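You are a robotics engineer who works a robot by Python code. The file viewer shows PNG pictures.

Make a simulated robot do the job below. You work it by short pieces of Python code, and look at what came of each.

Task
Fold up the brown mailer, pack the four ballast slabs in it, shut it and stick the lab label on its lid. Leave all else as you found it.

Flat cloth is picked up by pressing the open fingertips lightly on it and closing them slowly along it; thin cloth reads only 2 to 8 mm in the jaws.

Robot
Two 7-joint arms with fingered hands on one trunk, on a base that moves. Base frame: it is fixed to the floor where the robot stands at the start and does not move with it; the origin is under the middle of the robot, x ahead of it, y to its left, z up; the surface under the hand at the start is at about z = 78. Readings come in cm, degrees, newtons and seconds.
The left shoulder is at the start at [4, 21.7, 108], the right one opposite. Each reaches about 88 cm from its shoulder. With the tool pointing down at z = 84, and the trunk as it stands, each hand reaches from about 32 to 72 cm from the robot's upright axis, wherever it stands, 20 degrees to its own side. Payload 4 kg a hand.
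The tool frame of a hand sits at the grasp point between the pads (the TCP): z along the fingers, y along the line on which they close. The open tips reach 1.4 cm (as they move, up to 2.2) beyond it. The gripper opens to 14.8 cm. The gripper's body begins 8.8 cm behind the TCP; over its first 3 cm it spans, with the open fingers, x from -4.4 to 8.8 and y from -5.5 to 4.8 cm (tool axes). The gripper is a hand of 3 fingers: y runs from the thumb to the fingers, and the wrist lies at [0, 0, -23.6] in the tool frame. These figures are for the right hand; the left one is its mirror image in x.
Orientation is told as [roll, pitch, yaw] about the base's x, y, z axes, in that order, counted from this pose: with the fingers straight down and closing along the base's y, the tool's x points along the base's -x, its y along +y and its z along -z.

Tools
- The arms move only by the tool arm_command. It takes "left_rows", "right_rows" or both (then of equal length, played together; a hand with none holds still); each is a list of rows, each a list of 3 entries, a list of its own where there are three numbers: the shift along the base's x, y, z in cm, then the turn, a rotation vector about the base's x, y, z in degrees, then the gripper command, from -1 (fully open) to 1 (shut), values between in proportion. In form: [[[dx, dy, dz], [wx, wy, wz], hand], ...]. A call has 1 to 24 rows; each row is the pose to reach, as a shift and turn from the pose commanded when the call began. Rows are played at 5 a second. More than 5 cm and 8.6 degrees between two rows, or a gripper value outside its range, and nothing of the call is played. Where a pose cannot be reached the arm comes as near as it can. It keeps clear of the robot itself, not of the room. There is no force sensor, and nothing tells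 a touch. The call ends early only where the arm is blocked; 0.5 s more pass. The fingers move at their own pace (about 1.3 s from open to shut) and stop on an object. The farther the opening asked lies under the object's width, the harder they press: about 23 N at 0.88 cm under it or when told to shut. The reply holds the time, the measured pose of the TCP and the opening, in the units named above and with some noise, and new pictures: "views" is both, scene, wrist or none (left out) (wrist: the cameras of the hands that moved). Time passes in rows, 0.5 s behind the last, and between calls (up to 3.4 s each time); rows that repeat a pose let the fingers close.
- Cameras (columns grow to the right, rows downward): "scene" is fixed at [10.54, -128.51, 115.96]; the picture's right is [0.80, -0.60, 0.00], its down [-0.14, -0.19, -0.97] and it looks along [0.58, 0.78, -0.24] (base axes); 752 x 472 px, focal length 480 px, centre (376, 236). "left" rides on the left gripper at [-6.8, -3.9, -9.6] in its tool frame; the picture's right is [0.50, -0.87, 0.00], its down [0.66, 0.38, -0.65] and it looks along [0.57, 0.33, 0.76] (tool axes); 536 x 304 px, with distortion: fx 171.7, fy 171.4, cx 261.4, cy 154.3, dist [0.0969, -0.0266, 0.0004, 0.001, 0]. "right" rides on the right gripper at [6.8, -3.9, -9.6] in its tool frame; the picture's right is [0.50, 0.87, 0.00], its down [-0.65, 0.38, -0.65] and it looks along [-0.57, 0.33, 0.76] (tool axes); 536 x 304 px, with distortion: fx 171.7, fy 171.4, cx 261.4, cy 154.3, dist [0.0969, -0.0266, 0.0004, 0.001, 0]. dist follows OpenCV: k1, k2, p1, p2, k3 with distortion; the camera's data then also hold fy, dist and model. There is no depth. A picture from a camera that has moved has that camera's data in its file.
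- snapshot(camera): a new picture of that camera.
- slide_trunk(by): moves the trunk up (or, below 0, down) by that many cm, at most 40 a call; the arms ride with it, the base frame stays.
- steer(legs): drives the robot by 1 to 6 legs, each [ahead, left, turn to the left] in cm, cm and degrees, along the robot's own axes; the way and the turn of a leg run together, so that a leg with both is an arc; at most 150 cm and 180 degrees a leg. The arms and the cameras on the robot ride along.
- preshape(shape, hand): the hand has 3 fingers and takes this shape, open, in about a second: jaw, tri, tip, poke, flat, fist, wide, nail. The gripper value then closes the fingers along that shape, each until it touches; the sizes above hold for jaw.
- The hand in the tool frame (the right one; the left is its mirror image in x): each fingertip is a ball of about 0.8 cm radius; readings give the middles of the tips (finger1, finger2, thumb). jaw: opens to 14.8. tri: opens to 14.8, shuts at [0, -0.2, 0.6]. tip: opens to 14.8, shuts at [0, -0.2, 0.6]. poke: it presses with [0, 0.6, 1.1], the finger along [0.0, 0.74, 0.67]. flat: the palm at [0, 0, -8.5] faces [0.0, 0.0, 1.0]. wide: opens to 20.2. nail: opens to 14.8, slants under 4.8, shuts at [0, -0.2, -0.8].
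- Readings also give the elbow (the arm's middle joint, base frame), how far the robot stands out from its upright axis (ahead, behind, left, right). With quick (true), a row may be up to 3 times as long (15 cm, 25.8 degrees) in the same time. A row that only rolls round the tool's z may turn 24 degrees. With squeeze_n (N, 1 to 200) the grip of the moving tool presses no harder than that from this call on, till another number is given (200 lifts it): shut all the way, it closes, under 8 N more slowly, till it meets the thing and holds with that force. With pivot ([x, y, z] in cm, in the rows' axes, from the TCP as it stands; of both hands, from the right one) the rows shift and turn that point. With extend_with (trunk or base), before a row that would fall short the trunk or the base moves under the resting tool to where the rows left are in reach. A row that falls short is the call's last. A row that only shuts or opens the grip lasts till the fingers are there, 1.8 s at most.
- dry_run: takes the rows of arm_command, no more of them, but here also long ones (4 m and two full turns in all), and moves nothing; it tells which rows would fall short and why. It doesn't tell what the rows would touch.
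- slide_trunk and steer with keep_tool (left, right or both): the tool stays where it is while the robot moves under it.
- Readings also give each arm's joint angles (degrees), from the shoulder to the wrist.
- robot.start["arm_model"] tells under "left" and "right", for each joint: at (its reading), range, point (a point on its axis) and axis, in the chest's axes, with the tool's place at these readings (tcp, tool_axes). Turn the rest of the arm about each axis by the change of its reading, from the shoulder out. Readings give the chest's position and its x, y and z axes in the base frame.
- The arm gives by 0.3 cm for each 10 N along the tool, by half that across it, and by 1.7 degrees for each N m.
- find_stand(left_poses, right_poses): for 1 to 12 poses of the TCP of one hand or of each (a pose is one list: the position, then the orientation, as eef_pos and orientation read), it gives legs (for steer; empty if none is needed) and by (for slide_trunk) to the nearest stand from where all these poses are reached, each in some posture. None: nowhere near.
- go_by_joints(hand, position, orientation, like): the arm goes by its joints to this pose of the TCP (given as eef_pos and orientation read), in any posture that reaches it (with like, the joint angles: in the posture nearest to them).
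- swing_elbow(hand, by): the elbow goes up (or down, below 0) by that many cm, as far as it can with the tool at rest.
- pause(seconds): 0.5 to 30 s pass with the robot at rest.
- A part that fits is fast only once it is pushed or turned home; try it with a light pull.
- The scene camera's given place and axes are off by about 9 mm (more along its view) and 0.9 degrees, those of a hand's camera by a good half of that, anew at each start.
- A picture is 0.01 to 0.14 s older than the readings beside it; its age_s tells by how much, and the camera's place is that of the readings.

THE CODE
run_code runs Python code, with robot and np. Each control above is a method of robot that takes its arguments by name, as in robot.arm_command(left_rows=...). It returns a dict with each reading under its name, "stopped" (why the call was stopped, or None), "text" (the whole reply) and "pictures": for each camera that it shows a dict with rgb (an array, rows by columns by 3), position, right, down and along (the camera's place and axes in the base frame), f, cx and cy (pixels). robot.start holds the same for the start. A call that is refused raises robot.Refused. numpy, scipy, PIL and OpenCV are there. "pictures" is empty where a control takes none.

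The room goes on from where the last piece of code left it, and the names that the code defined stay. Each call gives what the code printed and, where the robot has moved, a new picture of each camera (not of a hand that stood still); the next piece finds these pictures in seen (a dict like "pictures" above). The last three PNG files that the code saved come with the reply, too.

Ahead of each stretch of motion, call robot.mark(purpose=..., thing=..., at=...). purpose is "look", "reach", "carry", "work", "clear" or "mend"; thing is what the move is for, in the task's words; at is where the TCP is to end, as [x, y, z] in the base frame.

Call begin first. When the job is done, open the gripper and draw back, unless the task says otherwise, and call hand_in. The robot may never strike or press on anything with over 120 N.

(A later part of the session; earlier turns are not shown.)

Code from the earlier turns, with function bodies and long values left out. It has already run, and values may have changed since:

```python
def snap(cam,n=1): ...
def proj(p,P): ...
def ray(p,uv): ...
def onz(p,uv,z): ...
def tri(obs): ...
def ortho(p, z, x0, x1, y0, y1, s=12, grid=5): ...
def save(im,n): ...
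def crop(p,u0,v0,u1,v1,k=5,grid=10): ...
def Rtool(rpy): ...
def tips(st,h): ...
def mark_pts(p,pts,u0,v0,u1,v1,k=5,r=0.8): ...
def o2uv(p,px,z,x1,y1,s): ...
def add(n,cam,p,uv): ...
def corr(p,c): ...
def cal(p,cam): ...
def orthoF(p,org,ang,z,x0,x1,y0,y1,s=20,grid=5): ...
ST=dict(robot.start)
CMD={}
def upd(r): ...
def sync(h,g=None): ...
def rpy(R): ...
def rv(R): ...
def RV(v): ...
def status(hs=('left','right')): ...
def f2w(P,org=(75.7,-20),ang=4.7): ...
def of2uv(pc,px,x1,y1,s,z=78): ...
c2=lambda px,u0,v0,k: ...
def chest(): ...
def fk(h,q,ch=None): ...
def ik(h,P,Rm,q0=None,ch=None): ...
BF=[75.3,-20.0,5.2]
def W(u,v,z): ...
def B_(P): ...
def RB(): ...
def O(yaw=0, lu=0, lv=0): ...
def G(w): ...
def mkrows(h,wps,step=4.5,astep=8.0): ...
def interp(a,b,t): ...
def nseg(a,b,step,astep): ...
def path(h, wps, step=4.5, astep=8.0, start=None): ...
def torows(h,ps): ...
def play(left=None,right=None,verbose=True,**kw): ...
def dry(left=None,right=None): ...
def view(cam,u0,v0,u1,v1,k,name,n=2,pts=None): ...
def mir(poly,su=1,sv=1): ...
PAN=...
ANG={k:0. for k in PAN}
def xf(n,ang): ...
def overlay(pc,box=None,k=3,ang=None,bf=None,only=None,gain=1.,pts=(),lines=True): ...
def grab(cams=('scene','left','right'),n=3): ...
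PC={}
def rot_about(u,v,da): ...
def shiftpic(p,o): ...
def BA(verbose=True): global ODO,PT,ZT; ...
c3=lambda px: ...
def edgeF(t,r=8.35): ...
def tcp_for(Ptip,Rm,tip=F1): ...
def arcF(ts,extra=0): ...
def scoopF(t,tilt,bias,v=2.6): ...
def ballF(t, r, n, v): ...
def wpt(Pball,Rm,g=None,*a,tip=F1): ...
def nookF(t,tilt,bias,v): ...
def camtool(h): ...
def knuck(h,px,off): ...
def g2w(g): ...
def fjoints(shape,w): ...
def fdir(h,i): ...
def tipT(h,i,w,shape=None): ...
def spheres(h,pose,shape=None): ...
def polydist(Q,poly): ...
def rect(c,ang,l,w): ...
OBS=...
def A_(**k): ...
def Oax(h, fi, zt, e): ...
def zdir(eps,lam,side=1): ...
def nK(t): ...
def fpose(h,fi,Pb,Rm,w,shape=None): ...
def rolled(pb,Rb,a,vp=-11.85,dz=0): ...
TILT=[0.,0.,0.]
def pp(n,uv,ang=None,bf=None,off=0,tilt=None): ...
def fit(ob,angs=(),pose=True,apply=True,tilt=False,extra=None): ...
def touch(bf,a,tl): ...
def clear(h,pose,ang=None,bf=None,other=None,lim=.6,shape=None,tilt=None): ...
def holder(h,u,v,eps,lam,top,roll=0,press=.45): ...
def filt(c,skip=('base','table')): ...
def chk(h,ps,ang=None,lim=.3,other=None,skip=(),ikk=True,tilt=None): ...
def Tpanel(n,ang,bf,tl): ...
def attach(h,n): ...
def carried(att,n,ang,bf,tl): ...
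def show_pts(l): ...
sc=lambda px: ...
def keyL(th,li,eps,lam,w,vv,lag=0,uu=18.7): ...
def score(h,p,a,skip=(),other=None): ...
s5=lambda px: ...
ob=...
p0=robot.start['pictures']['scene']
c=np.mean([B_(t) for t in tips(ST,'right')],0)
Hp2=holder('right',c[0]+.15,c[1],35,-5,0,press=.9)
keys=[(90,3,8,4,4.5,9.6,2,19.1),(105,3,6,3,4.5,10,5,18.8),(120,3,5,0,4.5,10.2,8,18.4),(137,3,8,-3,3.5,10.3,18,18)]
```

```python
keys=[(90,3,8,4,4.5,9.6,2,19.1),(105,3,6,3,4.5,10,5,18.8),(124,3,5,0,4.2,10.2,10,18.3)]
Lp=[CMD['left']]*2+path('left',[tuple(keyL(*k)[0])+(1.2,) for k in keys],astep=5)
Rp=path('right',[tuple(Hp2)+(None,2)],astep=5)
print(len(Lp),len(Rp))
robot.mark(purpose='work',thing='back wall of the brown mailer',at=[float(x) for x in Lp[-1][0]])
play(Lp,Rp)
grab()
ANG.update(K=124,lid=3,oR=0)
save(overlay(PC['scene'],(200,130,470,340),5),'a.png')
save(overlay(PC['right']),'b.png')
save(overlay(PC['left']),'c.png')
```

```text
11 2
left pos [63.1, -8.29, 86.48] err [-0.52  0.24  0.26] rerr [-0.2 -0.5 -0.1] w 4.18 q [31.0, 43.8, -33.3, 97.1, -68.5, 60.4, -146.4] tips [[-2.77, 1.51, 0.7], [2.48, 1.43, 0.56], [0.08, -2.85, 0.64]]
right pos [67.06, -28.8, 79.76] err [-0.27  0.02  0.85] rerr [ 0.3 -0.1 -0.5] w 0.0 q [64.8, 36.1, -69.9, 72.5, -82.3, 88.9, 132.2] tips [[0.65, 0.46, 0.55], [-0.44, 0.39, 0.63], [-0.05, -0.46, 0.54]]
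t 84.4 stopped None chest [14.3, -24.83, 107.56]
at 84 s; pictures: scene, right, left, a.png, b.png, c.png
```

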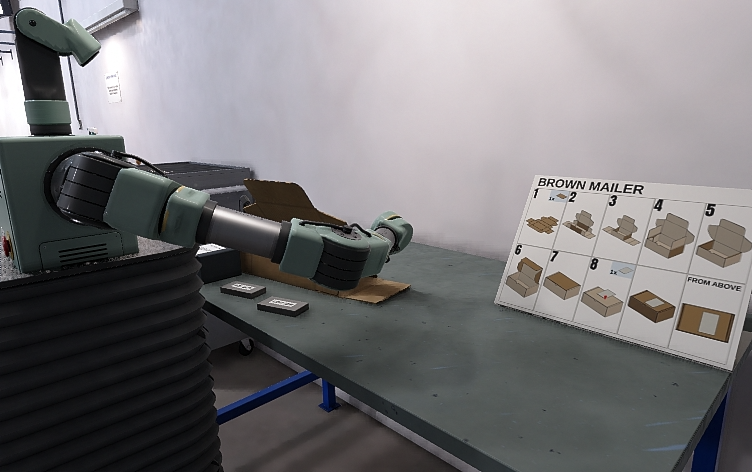

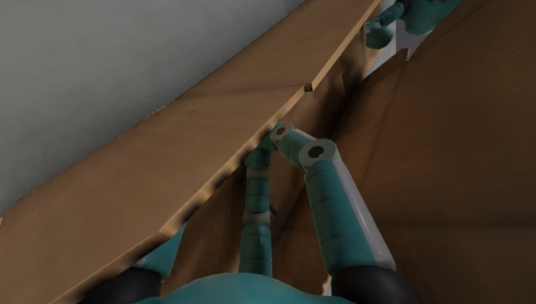

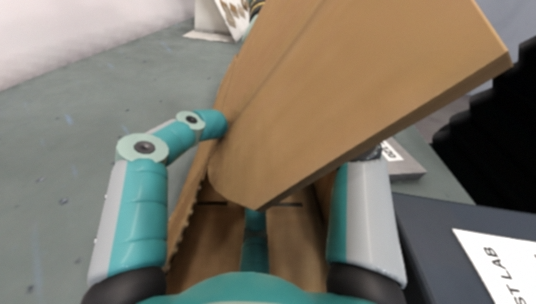

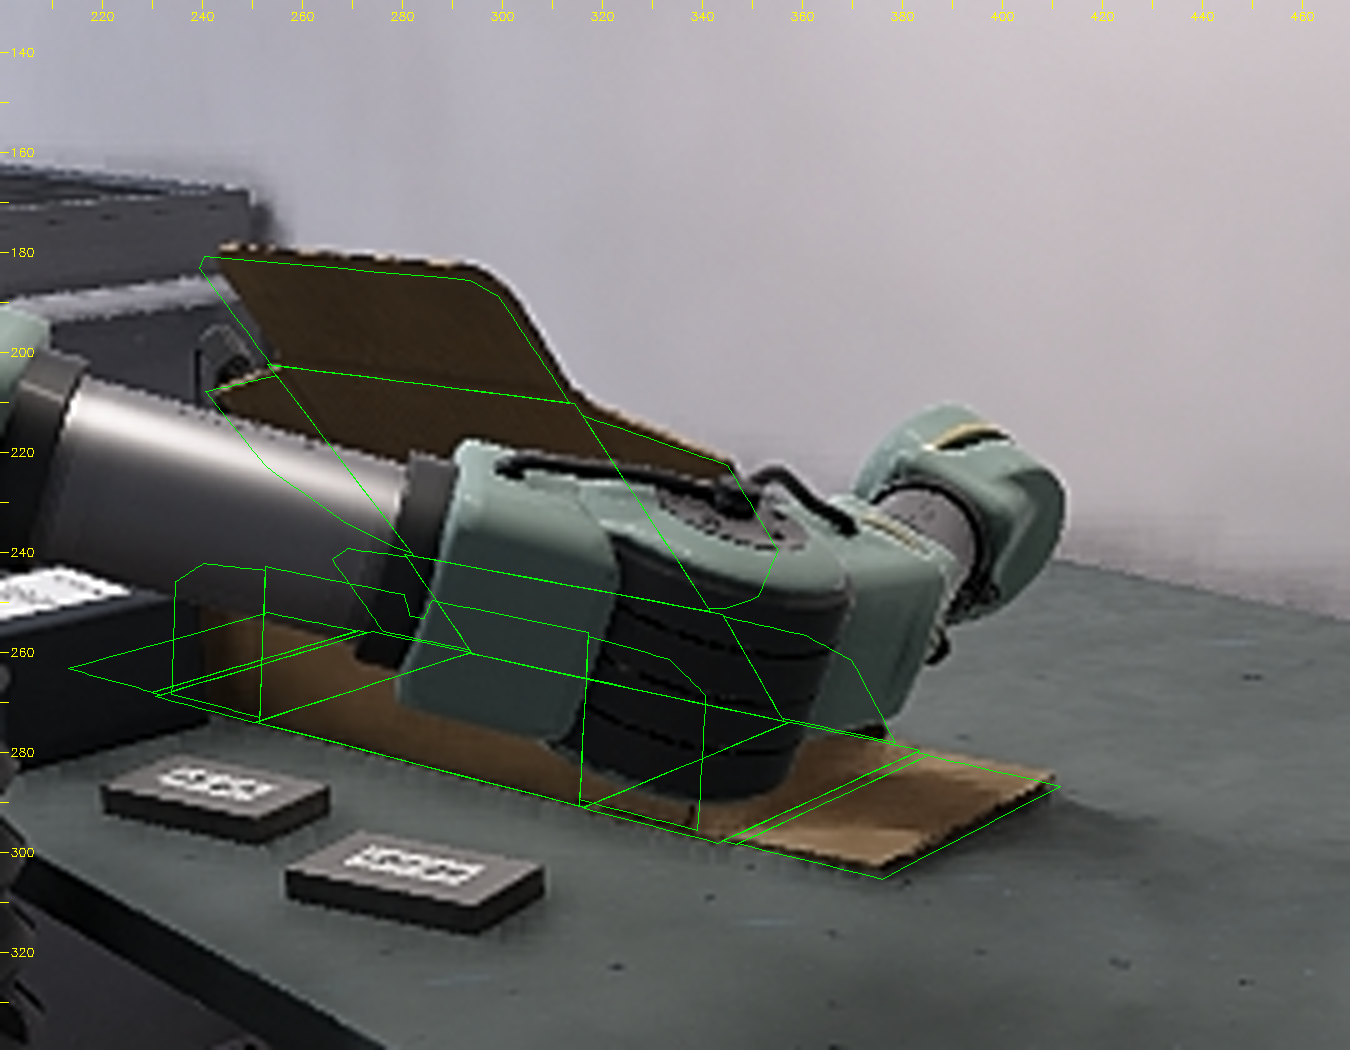

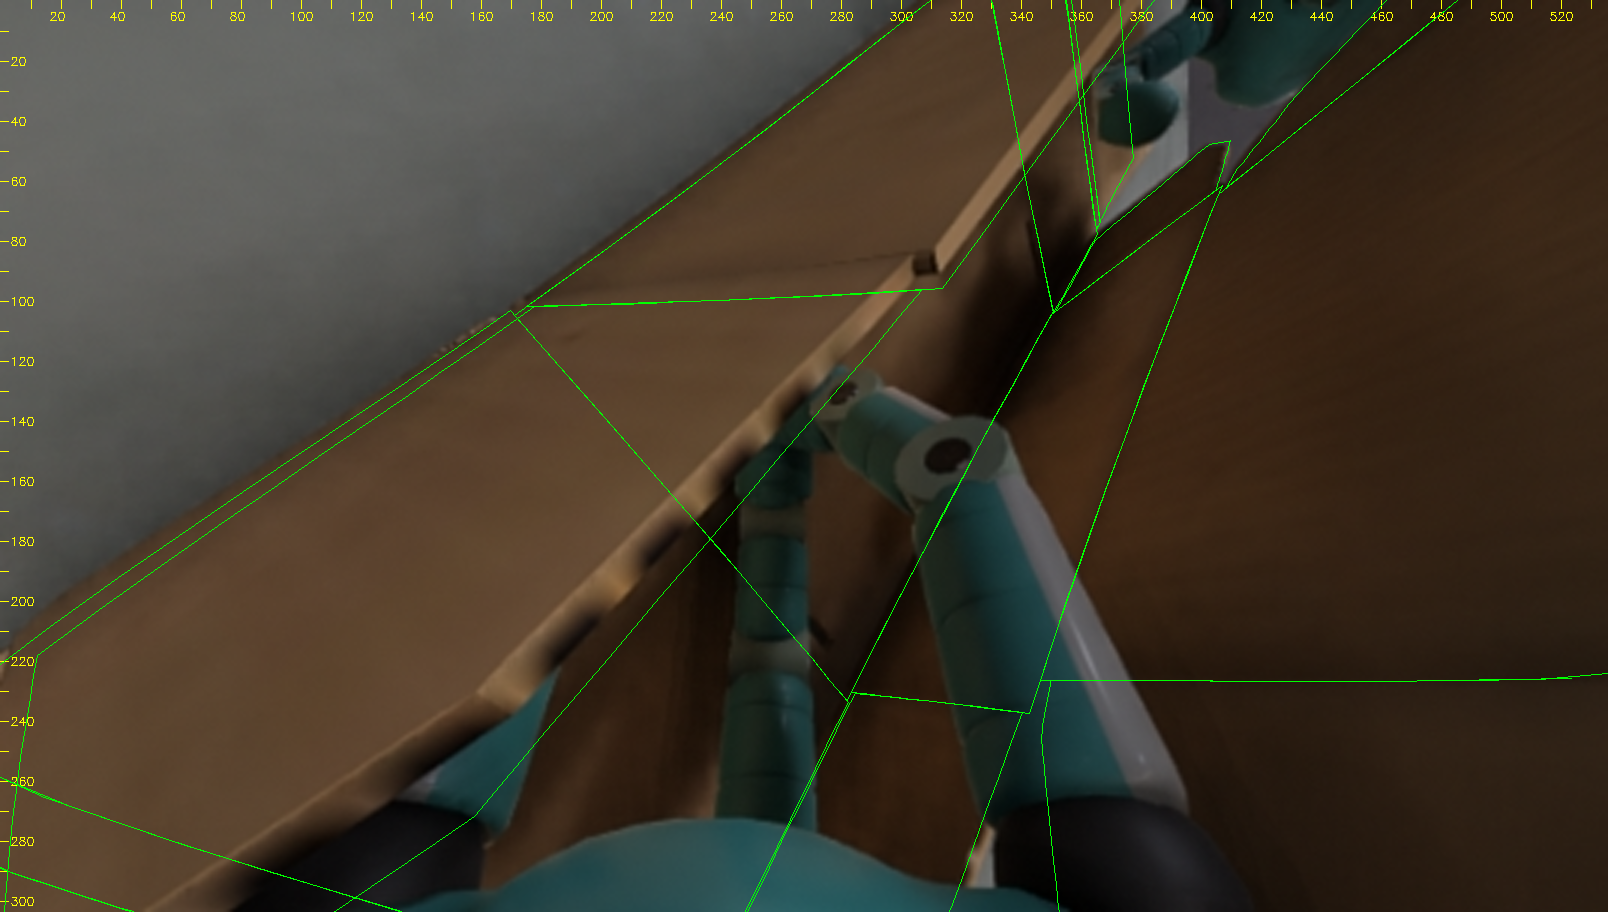

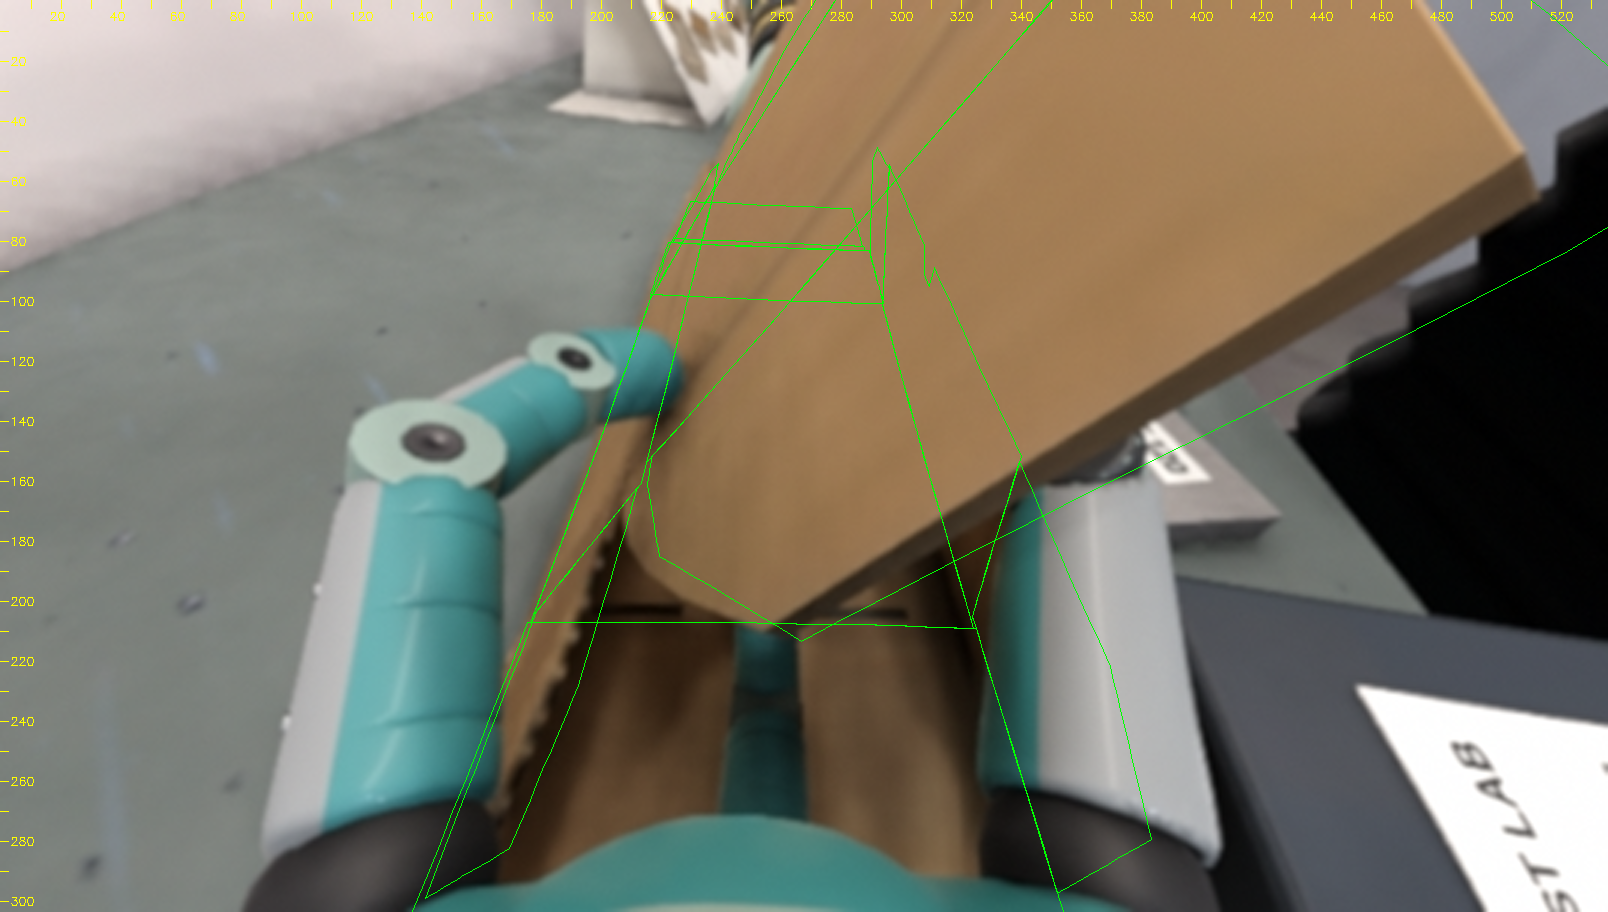

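```python
save(overlay(PC['right'],(300,0,500,130),7,gain=2.,lines=False),'b.png')
save(overlay(PC['right'],(300,0,500,130),7,gain=2.),'c.png')
print('L tips',[np.round(B_(t),2) for t in tips(ST,'left')])
```

```text
L tips [array([ 2.27, 10.47,  9.83]), array([-0.64, 10.97,  5.48]), array([-2.94, 10.54,  9.8 ])]
at 84 s; pictures: b.png, c.png
```

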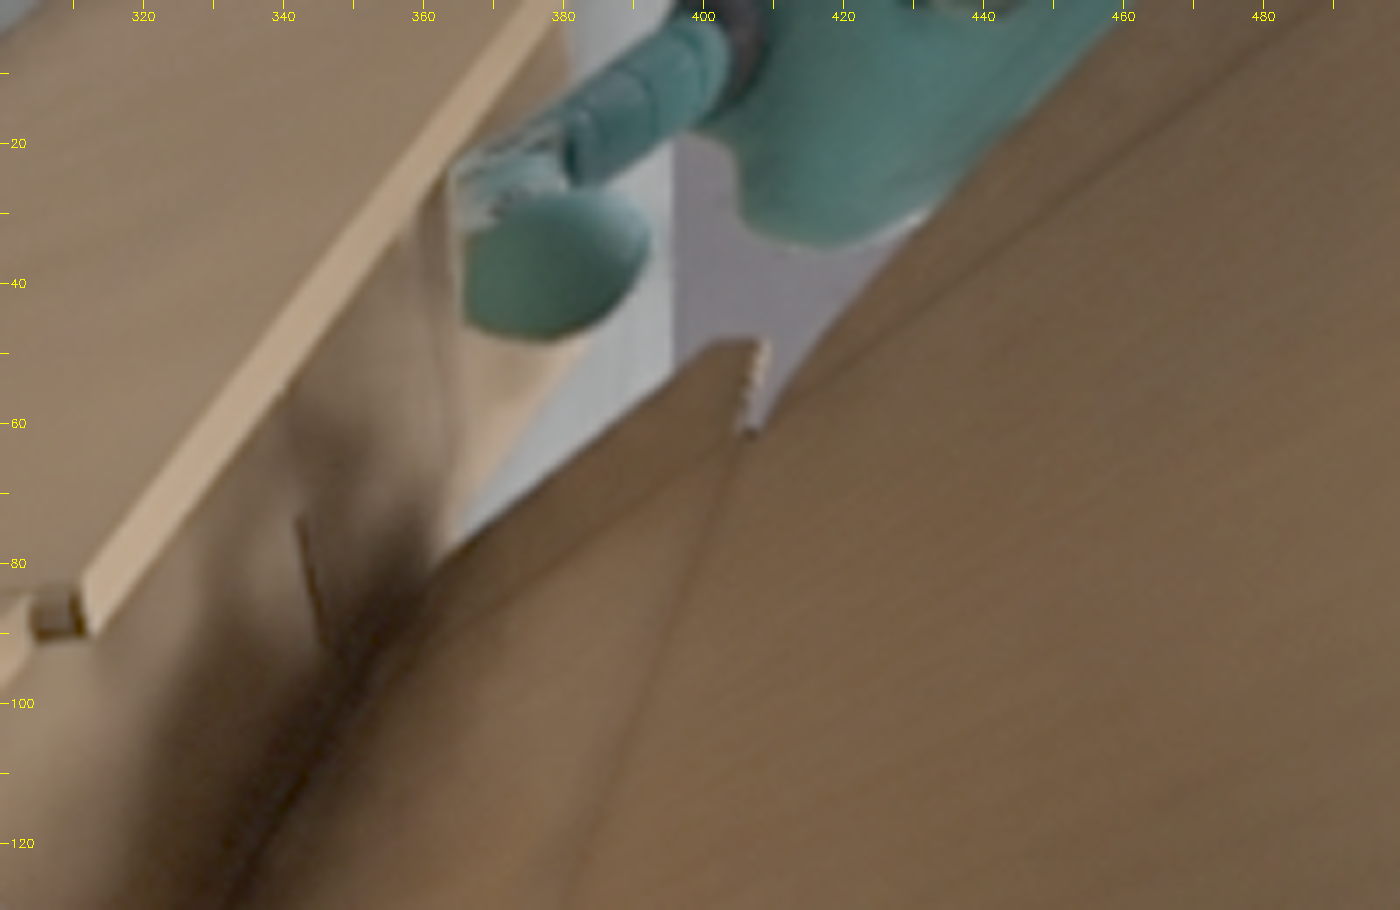

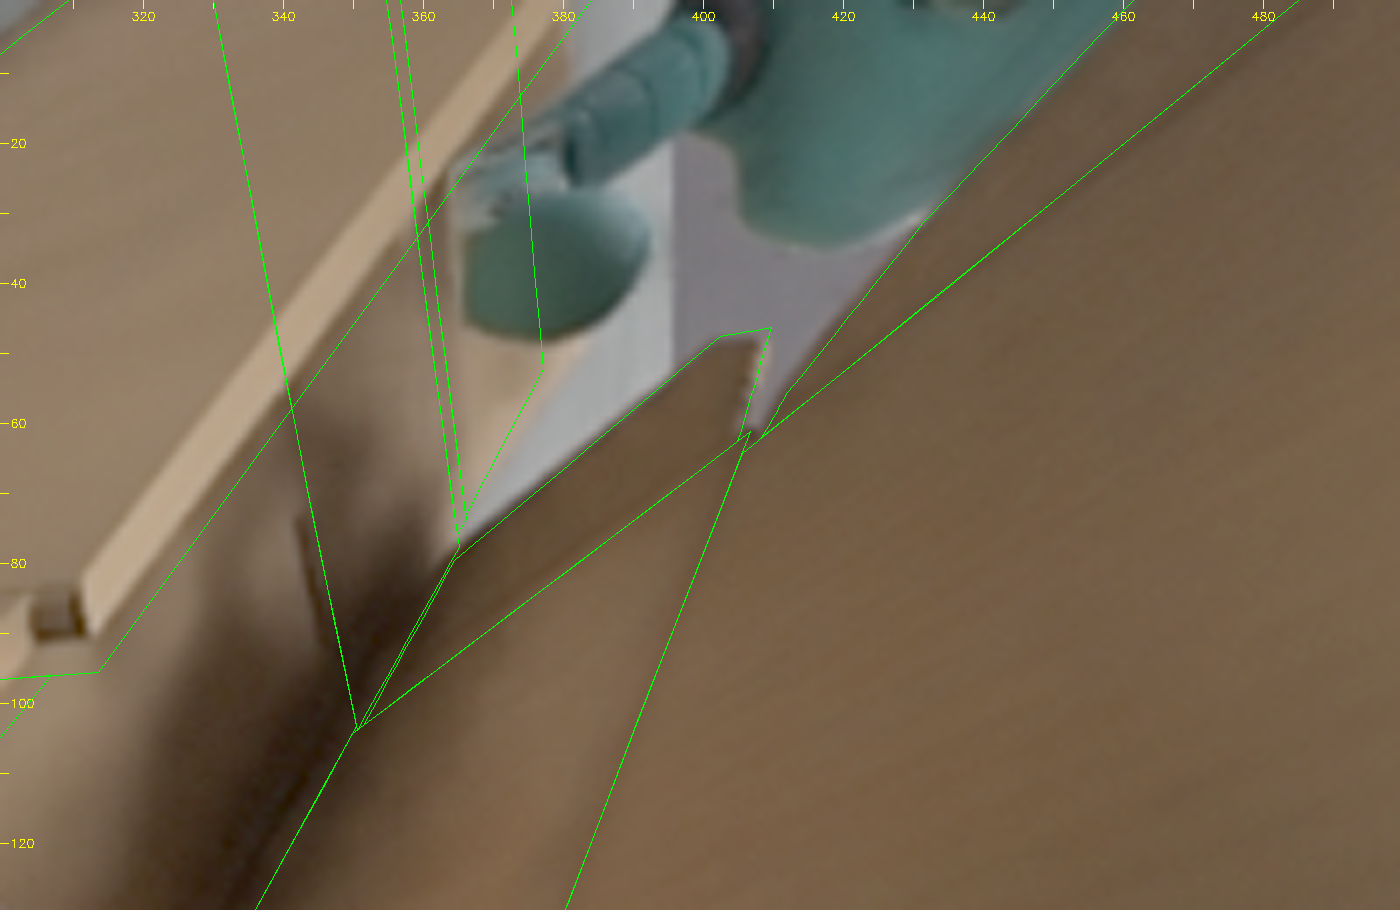

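```python
k1=keyL(137.5,2,8,-3,3.6,10.0,18,18.1)
back=[keyL(120,2,6,0,4.3,10.1,8,18.3)[0],keyL(103,1,7,2,4.5,10.1,4,18.2)[0],keyL(88,0,8,3,4.5,10.2,0,17.9)[0],fpose('left',0,(10.5,10.2,9.5),Oax('left',0,zdir(8,3),nK(88)),4.5)]
print(clear('left',k1[0],k1[1],lim=.3),clear('left',back[-1],A_(K=88,lid=0),lim=1.2))
Lp=path('left',[tuple(k1[0])+(.8,)],astep=4)
Lp+=[Lp[-1]]
Lp+=path('left',[tuple(b)+(2.,) for b in back],astep=7,start=Lp[-1])
print(len(Lp))
robot.mark(purpose='work',thing='back wall of the brown mailer',at=[float(x) for x in Lp[-1][0]])
play(Lp)
grab()
ANG.update(K=88,lid=0,F=96)
save(overlay(PC['scene'],(200,130,470,340),5),'a.png')
save(overlay(PC['right']),'b.png')
save(overlay(PC['left']),'c.png')
```

```text
{'f1tip/lid': 0.0, 'thprox/flL': -0.1} {}
12
left pos [70.51, -6.3, 87.93] err [-0.36  0.29  0.16] rerr [-0.2 -0.3 -0.1] w 4.41 q [44.2, 41.0, -39.9, 82.9, -68.9, 63.7, -118.6] tips [[-2.64, 1.45, 0.59], [2.64, 1.43, 0.57], [-0.04, -3.1, 0.56]]
t 88.0 stopped None chest [14.32, -24.84, 107.56]
at 88 s; pictures: scene, left, a.png, b.png, c.png
```

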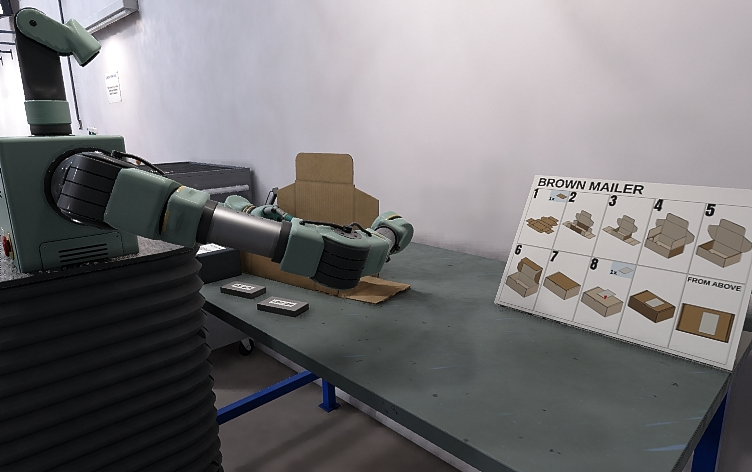

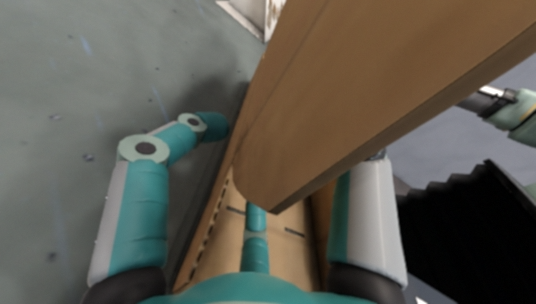

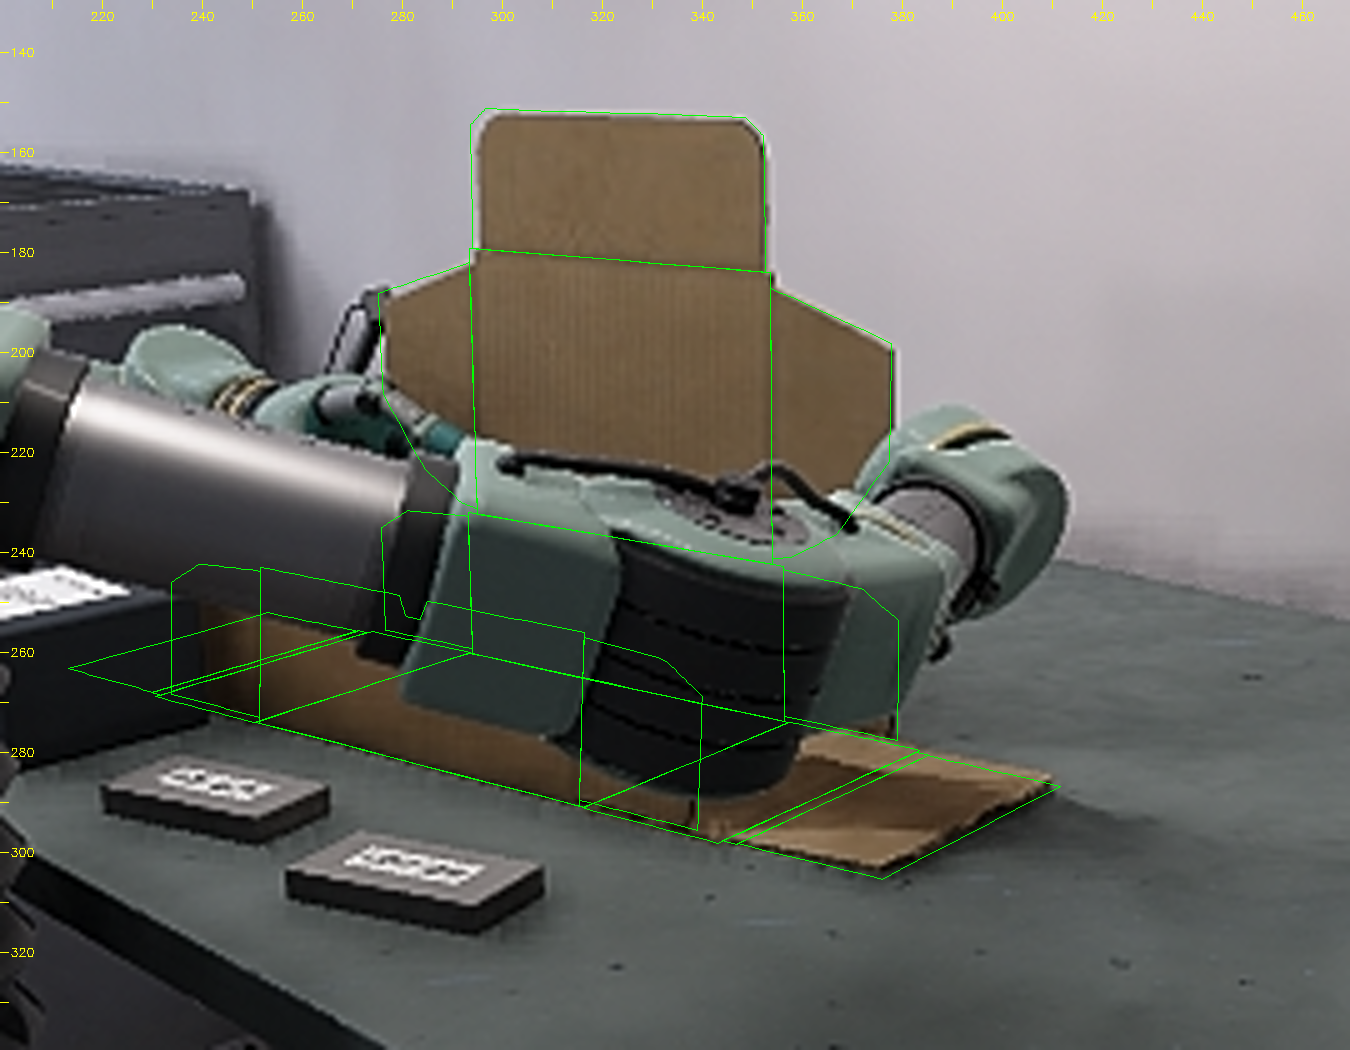

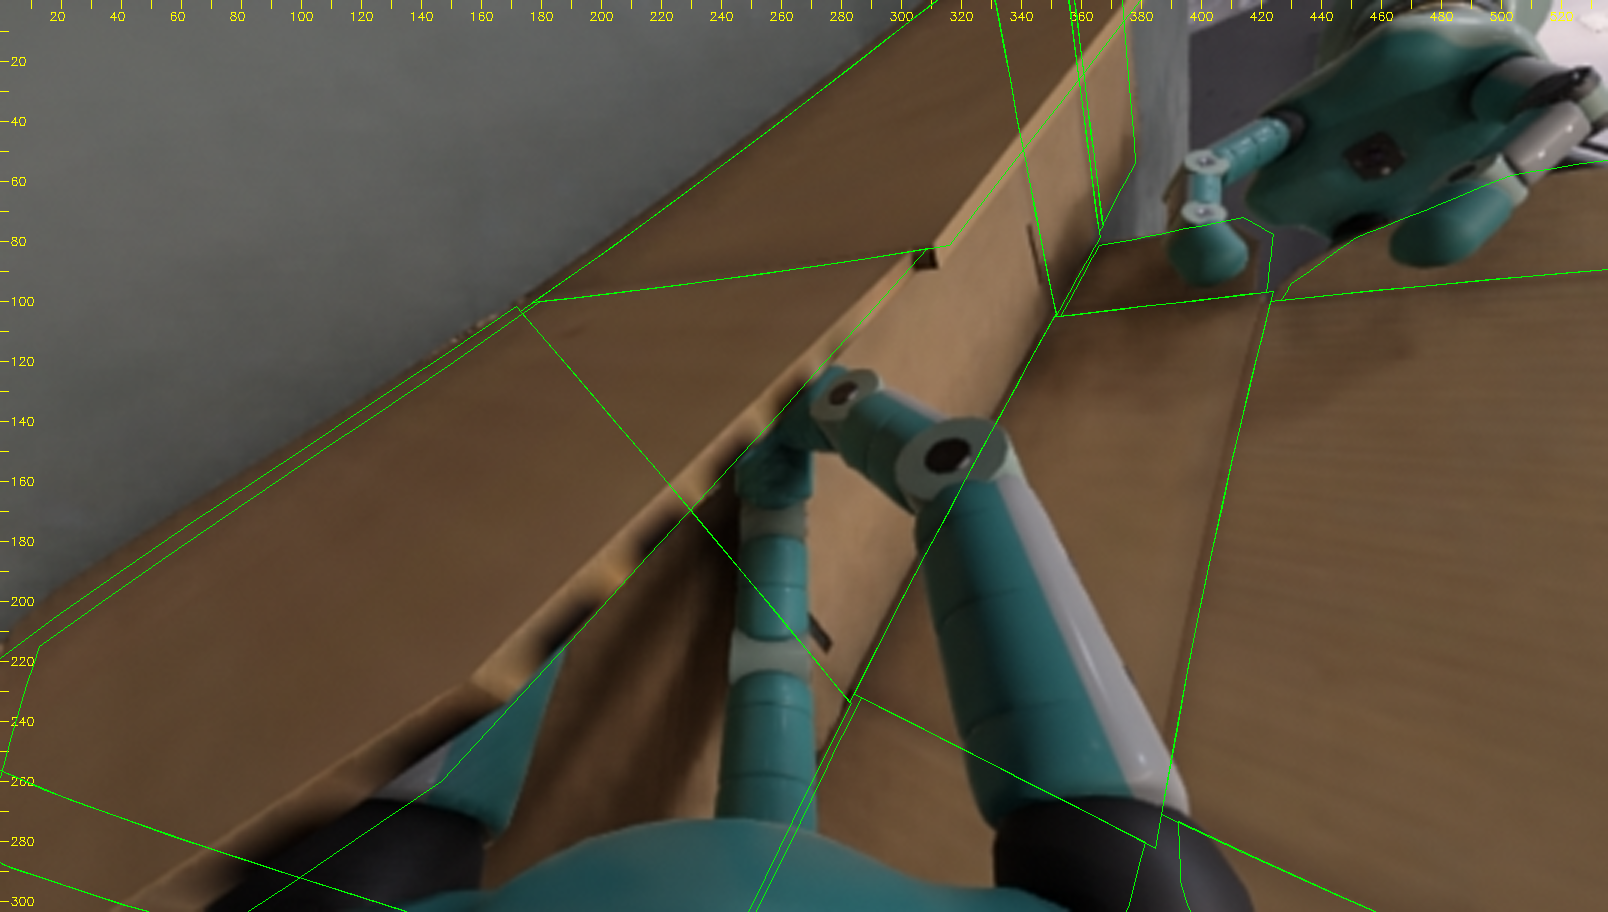

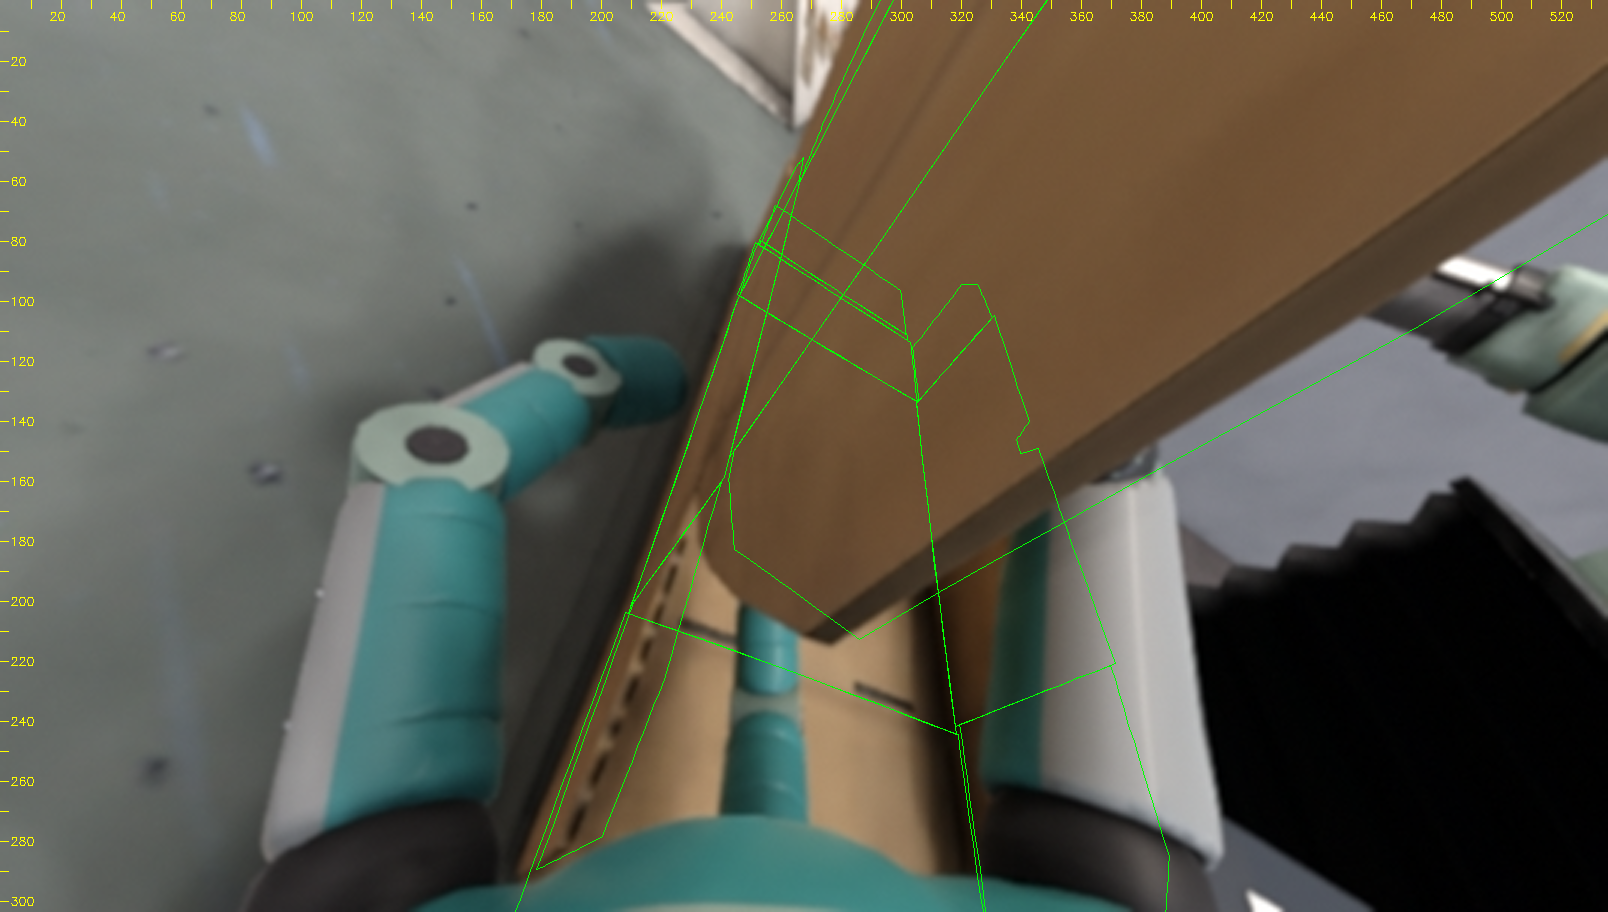

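```python
ANG.update(K=88,lid=0,F=97,oR=2)
BF0=list(BF)
def earpose(h,v,z,eps,top,roll=0,u=0,g=1,lam=0):
    side=1 if h=='left' else -1
    zt=zdir(eps,lam,side);r=np.radians(roll)
    return [W(u,side*v,z),Oax(h,top,zt,[-np.sin(r),0,np.cos(r)]),g]
# left: push in the old frame
L1=fpose('left',0,(11.9,10.0,8.6),Oax('left',0,zdir(9,0),nK(100)),4.5)
R1=[CMD['right'][0]+np.array([0,0,1.9]),CMD['right'][1],1]
BF[:]=[69.2,-18.8,7.5]
L2=fpose('left',0,(12.6,9.8,8.6),Oax('left',0,zdir(10,0),nK(98)),4.5)
L3=fpose('left',0,(11.3,13.5,9.3),Oax('left',0,zdir(12,0),nK(90)),4.5)
L4=fpose('left',0,(10.3,19.5,9.8),Oax('left',0,zdir(16,0),nK(80)),4.5)
L5=earpose('left',22,9.5,19,2,12,u=5,g=G(4.5))
L6=earpose('left',21,9,22,2,0,g=G(6))
R2=earpose('right',21,9,24,0,0,g=G(2))
for p in (L1,L2,L3,L4,L5,L6): print(np.round(p[0],1),ik('left',p[0],p[1]),clear('left',p,lim=.8))
print(ik('right',R2[0],R2[1]))
Lp=[CMD['left']]+path('left',[tuple(L1)+(1.2,),tuple(L2)+(1.0,),tuple(L3)+(2.,),tuple(L4)+(3.5,),tuple(L5)+(3.5,),tuple(L6)+(3.5,)],astep=7)
Rp=path('right',[tuple(R1)+(1.,),tuple(R2)+(2.,)])
print(len(Lp),len(Rp))
chk('left',Lp[8:],lim=.6);BF1=list(BF)
BF[:]=BF0;chk('right',Rp,lim=.3);chk('left',Lp[:4],lim=.3);print([np.round(B_(L1[0]+L1[1]@tipT('left',i,4.5)),1) for i in range(3)]);BF[:]=BF1
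print([np.round(B_(L2[0]+L2[1]@tipT('left',i,4.5)),1) for i in range(3)])
dry(Lp,Rp)
```

```text
[72.3 -6.1 86.3] (array([  48.4,   36.5,  -42.2,   70.7,  -70.7,   73.1, -138.9]), 0.0) {'f1dist/K': 0.5, 'f1tip/K': -0.3, 'f1tip/lid': 0.3, 'f1mid/eKL': 0.2, 'f1dist/eKL': -0.3, 'f1tip/eKL': -0.5, 'f1mid/flL': -0.0, 'f1dist/flL': -0.4, 'f1tip/flL': -0.5}
[77.3 -7.2 86.4] (array([  66.9,   20.7,  -53. ,   27. ,  -76.6,  103.8, -166.9]), 0.01) {'f2mid/K': -0.3, 'f2dist/K': -0.8, 'f2tip/K': -0.4, 'thmid/lid': 0.2, 'thdist/lid': -0.1, 'thtip/lid': -0.5, 'f2prox/eKL': -1.2, 'f2mid/eKL': -1.1, 'f2dist/eKL': -0.7, 'f2tip/eKL': 0.4, 'palm/eKL': 0.5, 'thprox/flL': 0.1, 'thmid/flL': 0.2, 'thdist/flL': 0.0, 'thtip/flL': 0.5}
[75.5 -3.8 87.5] (array([  65.5,   27.8,  -53.1,   37.3,  -75.9,  102.1, -153.7]), 0.01) {'f2dist/eKL': 0.6, 'f2tip/eKL': 0.3, 'thtip/flL': 0.5}
[73.8  1.9 88.6] (array([  68.2,   33.5,  -56.1,   37.3,  -78.3,  108.2, -146.8]), 0.01) {}
[71.3  3.7 87.6] (array([  65. ,   39.7,  -55.6,   47.9,  -77.7,  104.3, -134.2]), 0.0) {}
[66.5  2.  87.1] (array([  57.4,   48.3,  -52.2,   70.8,  -74.9,   91.6, -107.2]), 0.0) {}
(array([ 64.6,  46.3, -61.8,  64.5, -72.5,  94.6, 127.3]), 0.0)
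18 9
0 {'f2mid/K': -0.3, 'f2dist/K': -0.8, 'f2tip/K': -0.4, 'thmid/lid': 0.2, 'thdist/lid': -0.1, 'thtip/lid': -0.5, 'f2prox/eKL': -1.2, 'f2mid/eKL': -1.1, 'f2dist/eKL': -0.7, 'f2tip/eKL': 0.4, 'palm/eKL': 0.5, 'thprox/flL': 0.1, 'thmid/flL': 0.2, 'thdist/flL': 0.0, 'thtip/flL': 0.5} 
1 {'f2dist/K': 0.1, 'f2tip/K': -0.8, 'thdist/lid': 0.3, 'thtip/lid': -0.2, 'f2prox/eKL': -0.5, 'f2mid/eKL': -0.5, 'f2dist/eKL': -0.6, 'f2tip/eKL': -0.8, 'thprox/flL': 0.4, 'thmid/flL': 0.5, 'thdist/flL': 0.2, 'thtip/flL': -0.1} 
2 {'f2tip/K': 0.5, 'thtip/lid': 0.6, 'f2prox/eKL': 0.3, 'f2mid/eKL': 0.2, 'f2dist/eKL': -0.0, 'f2tip/eKL': -0.2, 'thdist/flL': 0.5, 'thtip/flL': 0.2} 
3 {'f2dist/eKL': 0.6, 'f2tip/eKL': 0.3, 'thtip/flL': 0.5} 
last q [  57.3   48.3  -52.    70.8  -75.1   91.7 -107.1]
0 {'f2mid/base': 0.1, 'f2dist/base': 0.1, 'f2tip/base': 0.1, 'thmid/base': 0.1, 'thdist/base': 0.1, 'thtip/base': 0.0, 'thmid/oR': 0.2, 'f2tip/table': 0.3, 'thtip/table': 0.3} 
3 {'thprox/eFR': 0.2} 
4 {'thprox/eFR': 0.1} 
last q [ 64.6  46.3 -61.9  64.5 -72.4  94.5 127.2]
1 {'f2tip/K': 0.2} 
2 {'f2mid/K': -0.0, 'f2dist/K': -0.7, 'f2tip/K': -0.8, 'thtip/lid': 0.2, 'f2prox/eKL': -0.7, 'f2mid/eKL': -0.6, 'f2dist/eKL': -0.7, 'f2tip/eKL': 0.1} 
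3 {'f2mid/K': -0.5, 'f2dist/K': -0.6, 'f2tip/K': -0.3, 'thmid/lid': 0.2, 'thdist/lid': -0.1, 'thtip/lid': -0.5, 'f2prox/eKL': -1.3, 'f2mid/eKL': -1.1, 'f2dist/eKL': -0.4, 'thprox/flL': -0.1, 'thmid/flL': 0.2, 'thdist/flL': 0.1} 
last q [  51.    34.8  -43.5   65.9  -71.1   76.9 -141.9]
[array([11.9, 10. ,  8.6]), array([ 7.8, 10.5,  5.3]), array([ 6.9,  9.7, 10.4])]
[array([12.6,  9.8,  8.6]), array([ 8.4, 10.4,  5.4]), array([ 7.7,  9.5, 10.6])]
every row is in reach
left fingertips at the last pose, as now bent (base frame): [[68.7, 2.6, 85.5], [63.6, 1.9, 85.5], [66.4, 0.6, 89.7]]
right fingertips at the last pose, as now bent (base frame): [[71.7, -38.6, 87.7], [72.3, -38.9, 86.9], [71.4, -39.1, 86.9]]
at 88 s; pictures: scene
```

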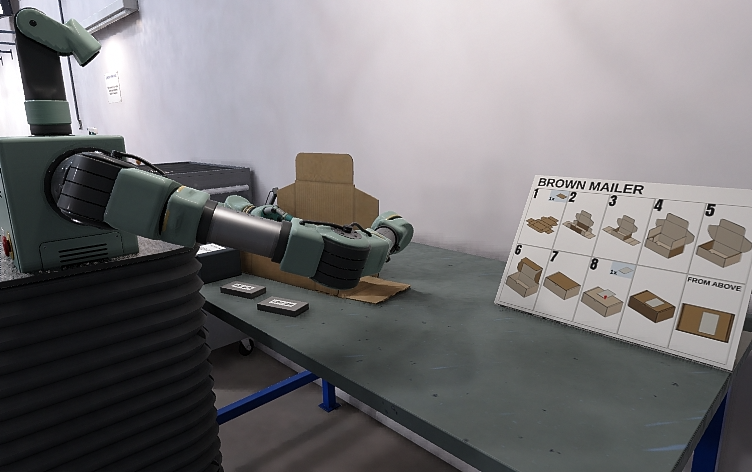

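```python
BF[:]=BF1
for lam in (10,15,20):
  for w in (4.5,6):
    Rm=Oax('left',0,zdir(10,lam),nK(96))
    p=fpose('left',1,(7.1,10,5.4),Rm,w)
    print(lam,w,ik('left',p[0],p[1]),clear('left',p,lim=.3))
```

```text
10 4.5 (array([  54.3,   31.1,  -45. ,   60.2,  -72.2,   75.6, -139.6]), 0.0) {'f2dist/K': 0.3, 'f2tip/K': -0.1, 'cam/flL': 0.1}
10 6 (array([  55.2,   30.9,  -45.1,   59.9,  -72.4,   75.8, -139.1]), 0.0) {'f2dist/K': 0.2, 'f2tip/K': -0.1, 'cam/flL': 0.2}
15 4.5 (array([  50.6,   33.2,  -43. ,   68.3,  -72.8,   66.3, -132.2]), 0.0) {'f2tip/K': -0.1, 'cam/flL': -0.4}
15 6 (array([  51.5,   33.1,  -43.1,   68.1,  -72.9,   66.5, -131.6]), 0.0) {'f2dist/K': 0.3, 'f2tip/K': -0.1, 'cam/flL': -0.4}
20 4.5 (array([  47.5,   35. ,  -41.6,   75.4,  -74.4,   57.4, -124.8]), 0.0) {'f2tip/K': -0.1, 'cam/flL': -0.3}
20 6 (array([  48.4,   35. ,  -41.8,   75.2,  -74.6,   57.6, -124.1]), 0.0) {'f2tip/K': -0.1, 'cam/flL': -0.5}
at 88 s; pictures: none, as the robot has not moved
```

```python
BF[:]=BF0
L1=fpose('left',1,(7.0,10.2,5.9),Oax('left',0,zdir(9,5),nK(90)),4.5)
BF[:]=BF1
L2=fpose('left',1,(7.5,10.0,5.4),Oax('left',0,zdir(10,10),nK(91)),4.5)
L3=fpose('left',0,(10.4,13.5,9.2),Oax('left',0,zdir(12,8),nK(86)),4.5)
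L4=fpose('left',0,(9.9,19.5,9.8),Oax('left',0,zdir(16,6),nK(78)),4.5)
L5=earpose('left',22,9.5,19,2,12,u=4.5,g=G(4.5),lam=3)
Lp=[CMD['left']]+path('left',[tuple(L1)+(1.,2),tuple(L2)+(1.0,),tuple(L3)+(2.,),tuple(L4)+(3.5,),tuple(L5)+(3.5,),tuple(L6)+(3.5,)],astep=7)
chk('left',Lp[7:],lim=.4)
print(len(Lp))
robot.mark(purpose='work',thing='brown mailer (slide it clear of the label stand)',at=[float(x) for x in L6[0]])
play(Lp,Rp)
grab()
save(overlay(PC['scene'],(200,130,470,340),5),'a.png')
save(overlay(PC['right']),'b.png')
save(overlay(PC['left']),'c.png')
```

```text
0 {'f2mid/K': 0.3, 'f2dist/K': -0.1, 'f2tip/K': -0.5, 'thdist/lid': 0.3, 'thtip/lid': -0.2, 'f2mid/eKL': 0.3, 'f2dist/eKL': 0.1} 
last q [  58.    48.6  -53.4   70.8  -73.9   91.1 -107.3]
16
left pos [66.22, 2.3, 87.09] err [-0.24  0.28 -0.01] rerr [-0.1 -0.2 -0. ] w 5.97 q [57.3, 50.1, -52.7, 73.2, -73.2, 90.3, -106.7] tips [[-3.33, 1.94, 0.61], [3.35, 1.95, 0.6], [-0.02, -3.8, 0.62]]
right pos [71.85, -39.45, 87.01] err [-0.09  0.17 -0.09] rerr [-0.   0.4  0.1] w 2.0 q [64.6, 47.4, -61.8, 67.3, -71.9, 93.2, 129.2] tips [[1.5, 0.91, 0.62], [-1.52, 0.86, 0.51], [-0.02, -1.85, 0.63]]
t 92.4 stopped None chest [14.45, -24.87, 107.54]
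at 92 s; pictures: scene, right, left, a.png, b.png, c.png
```

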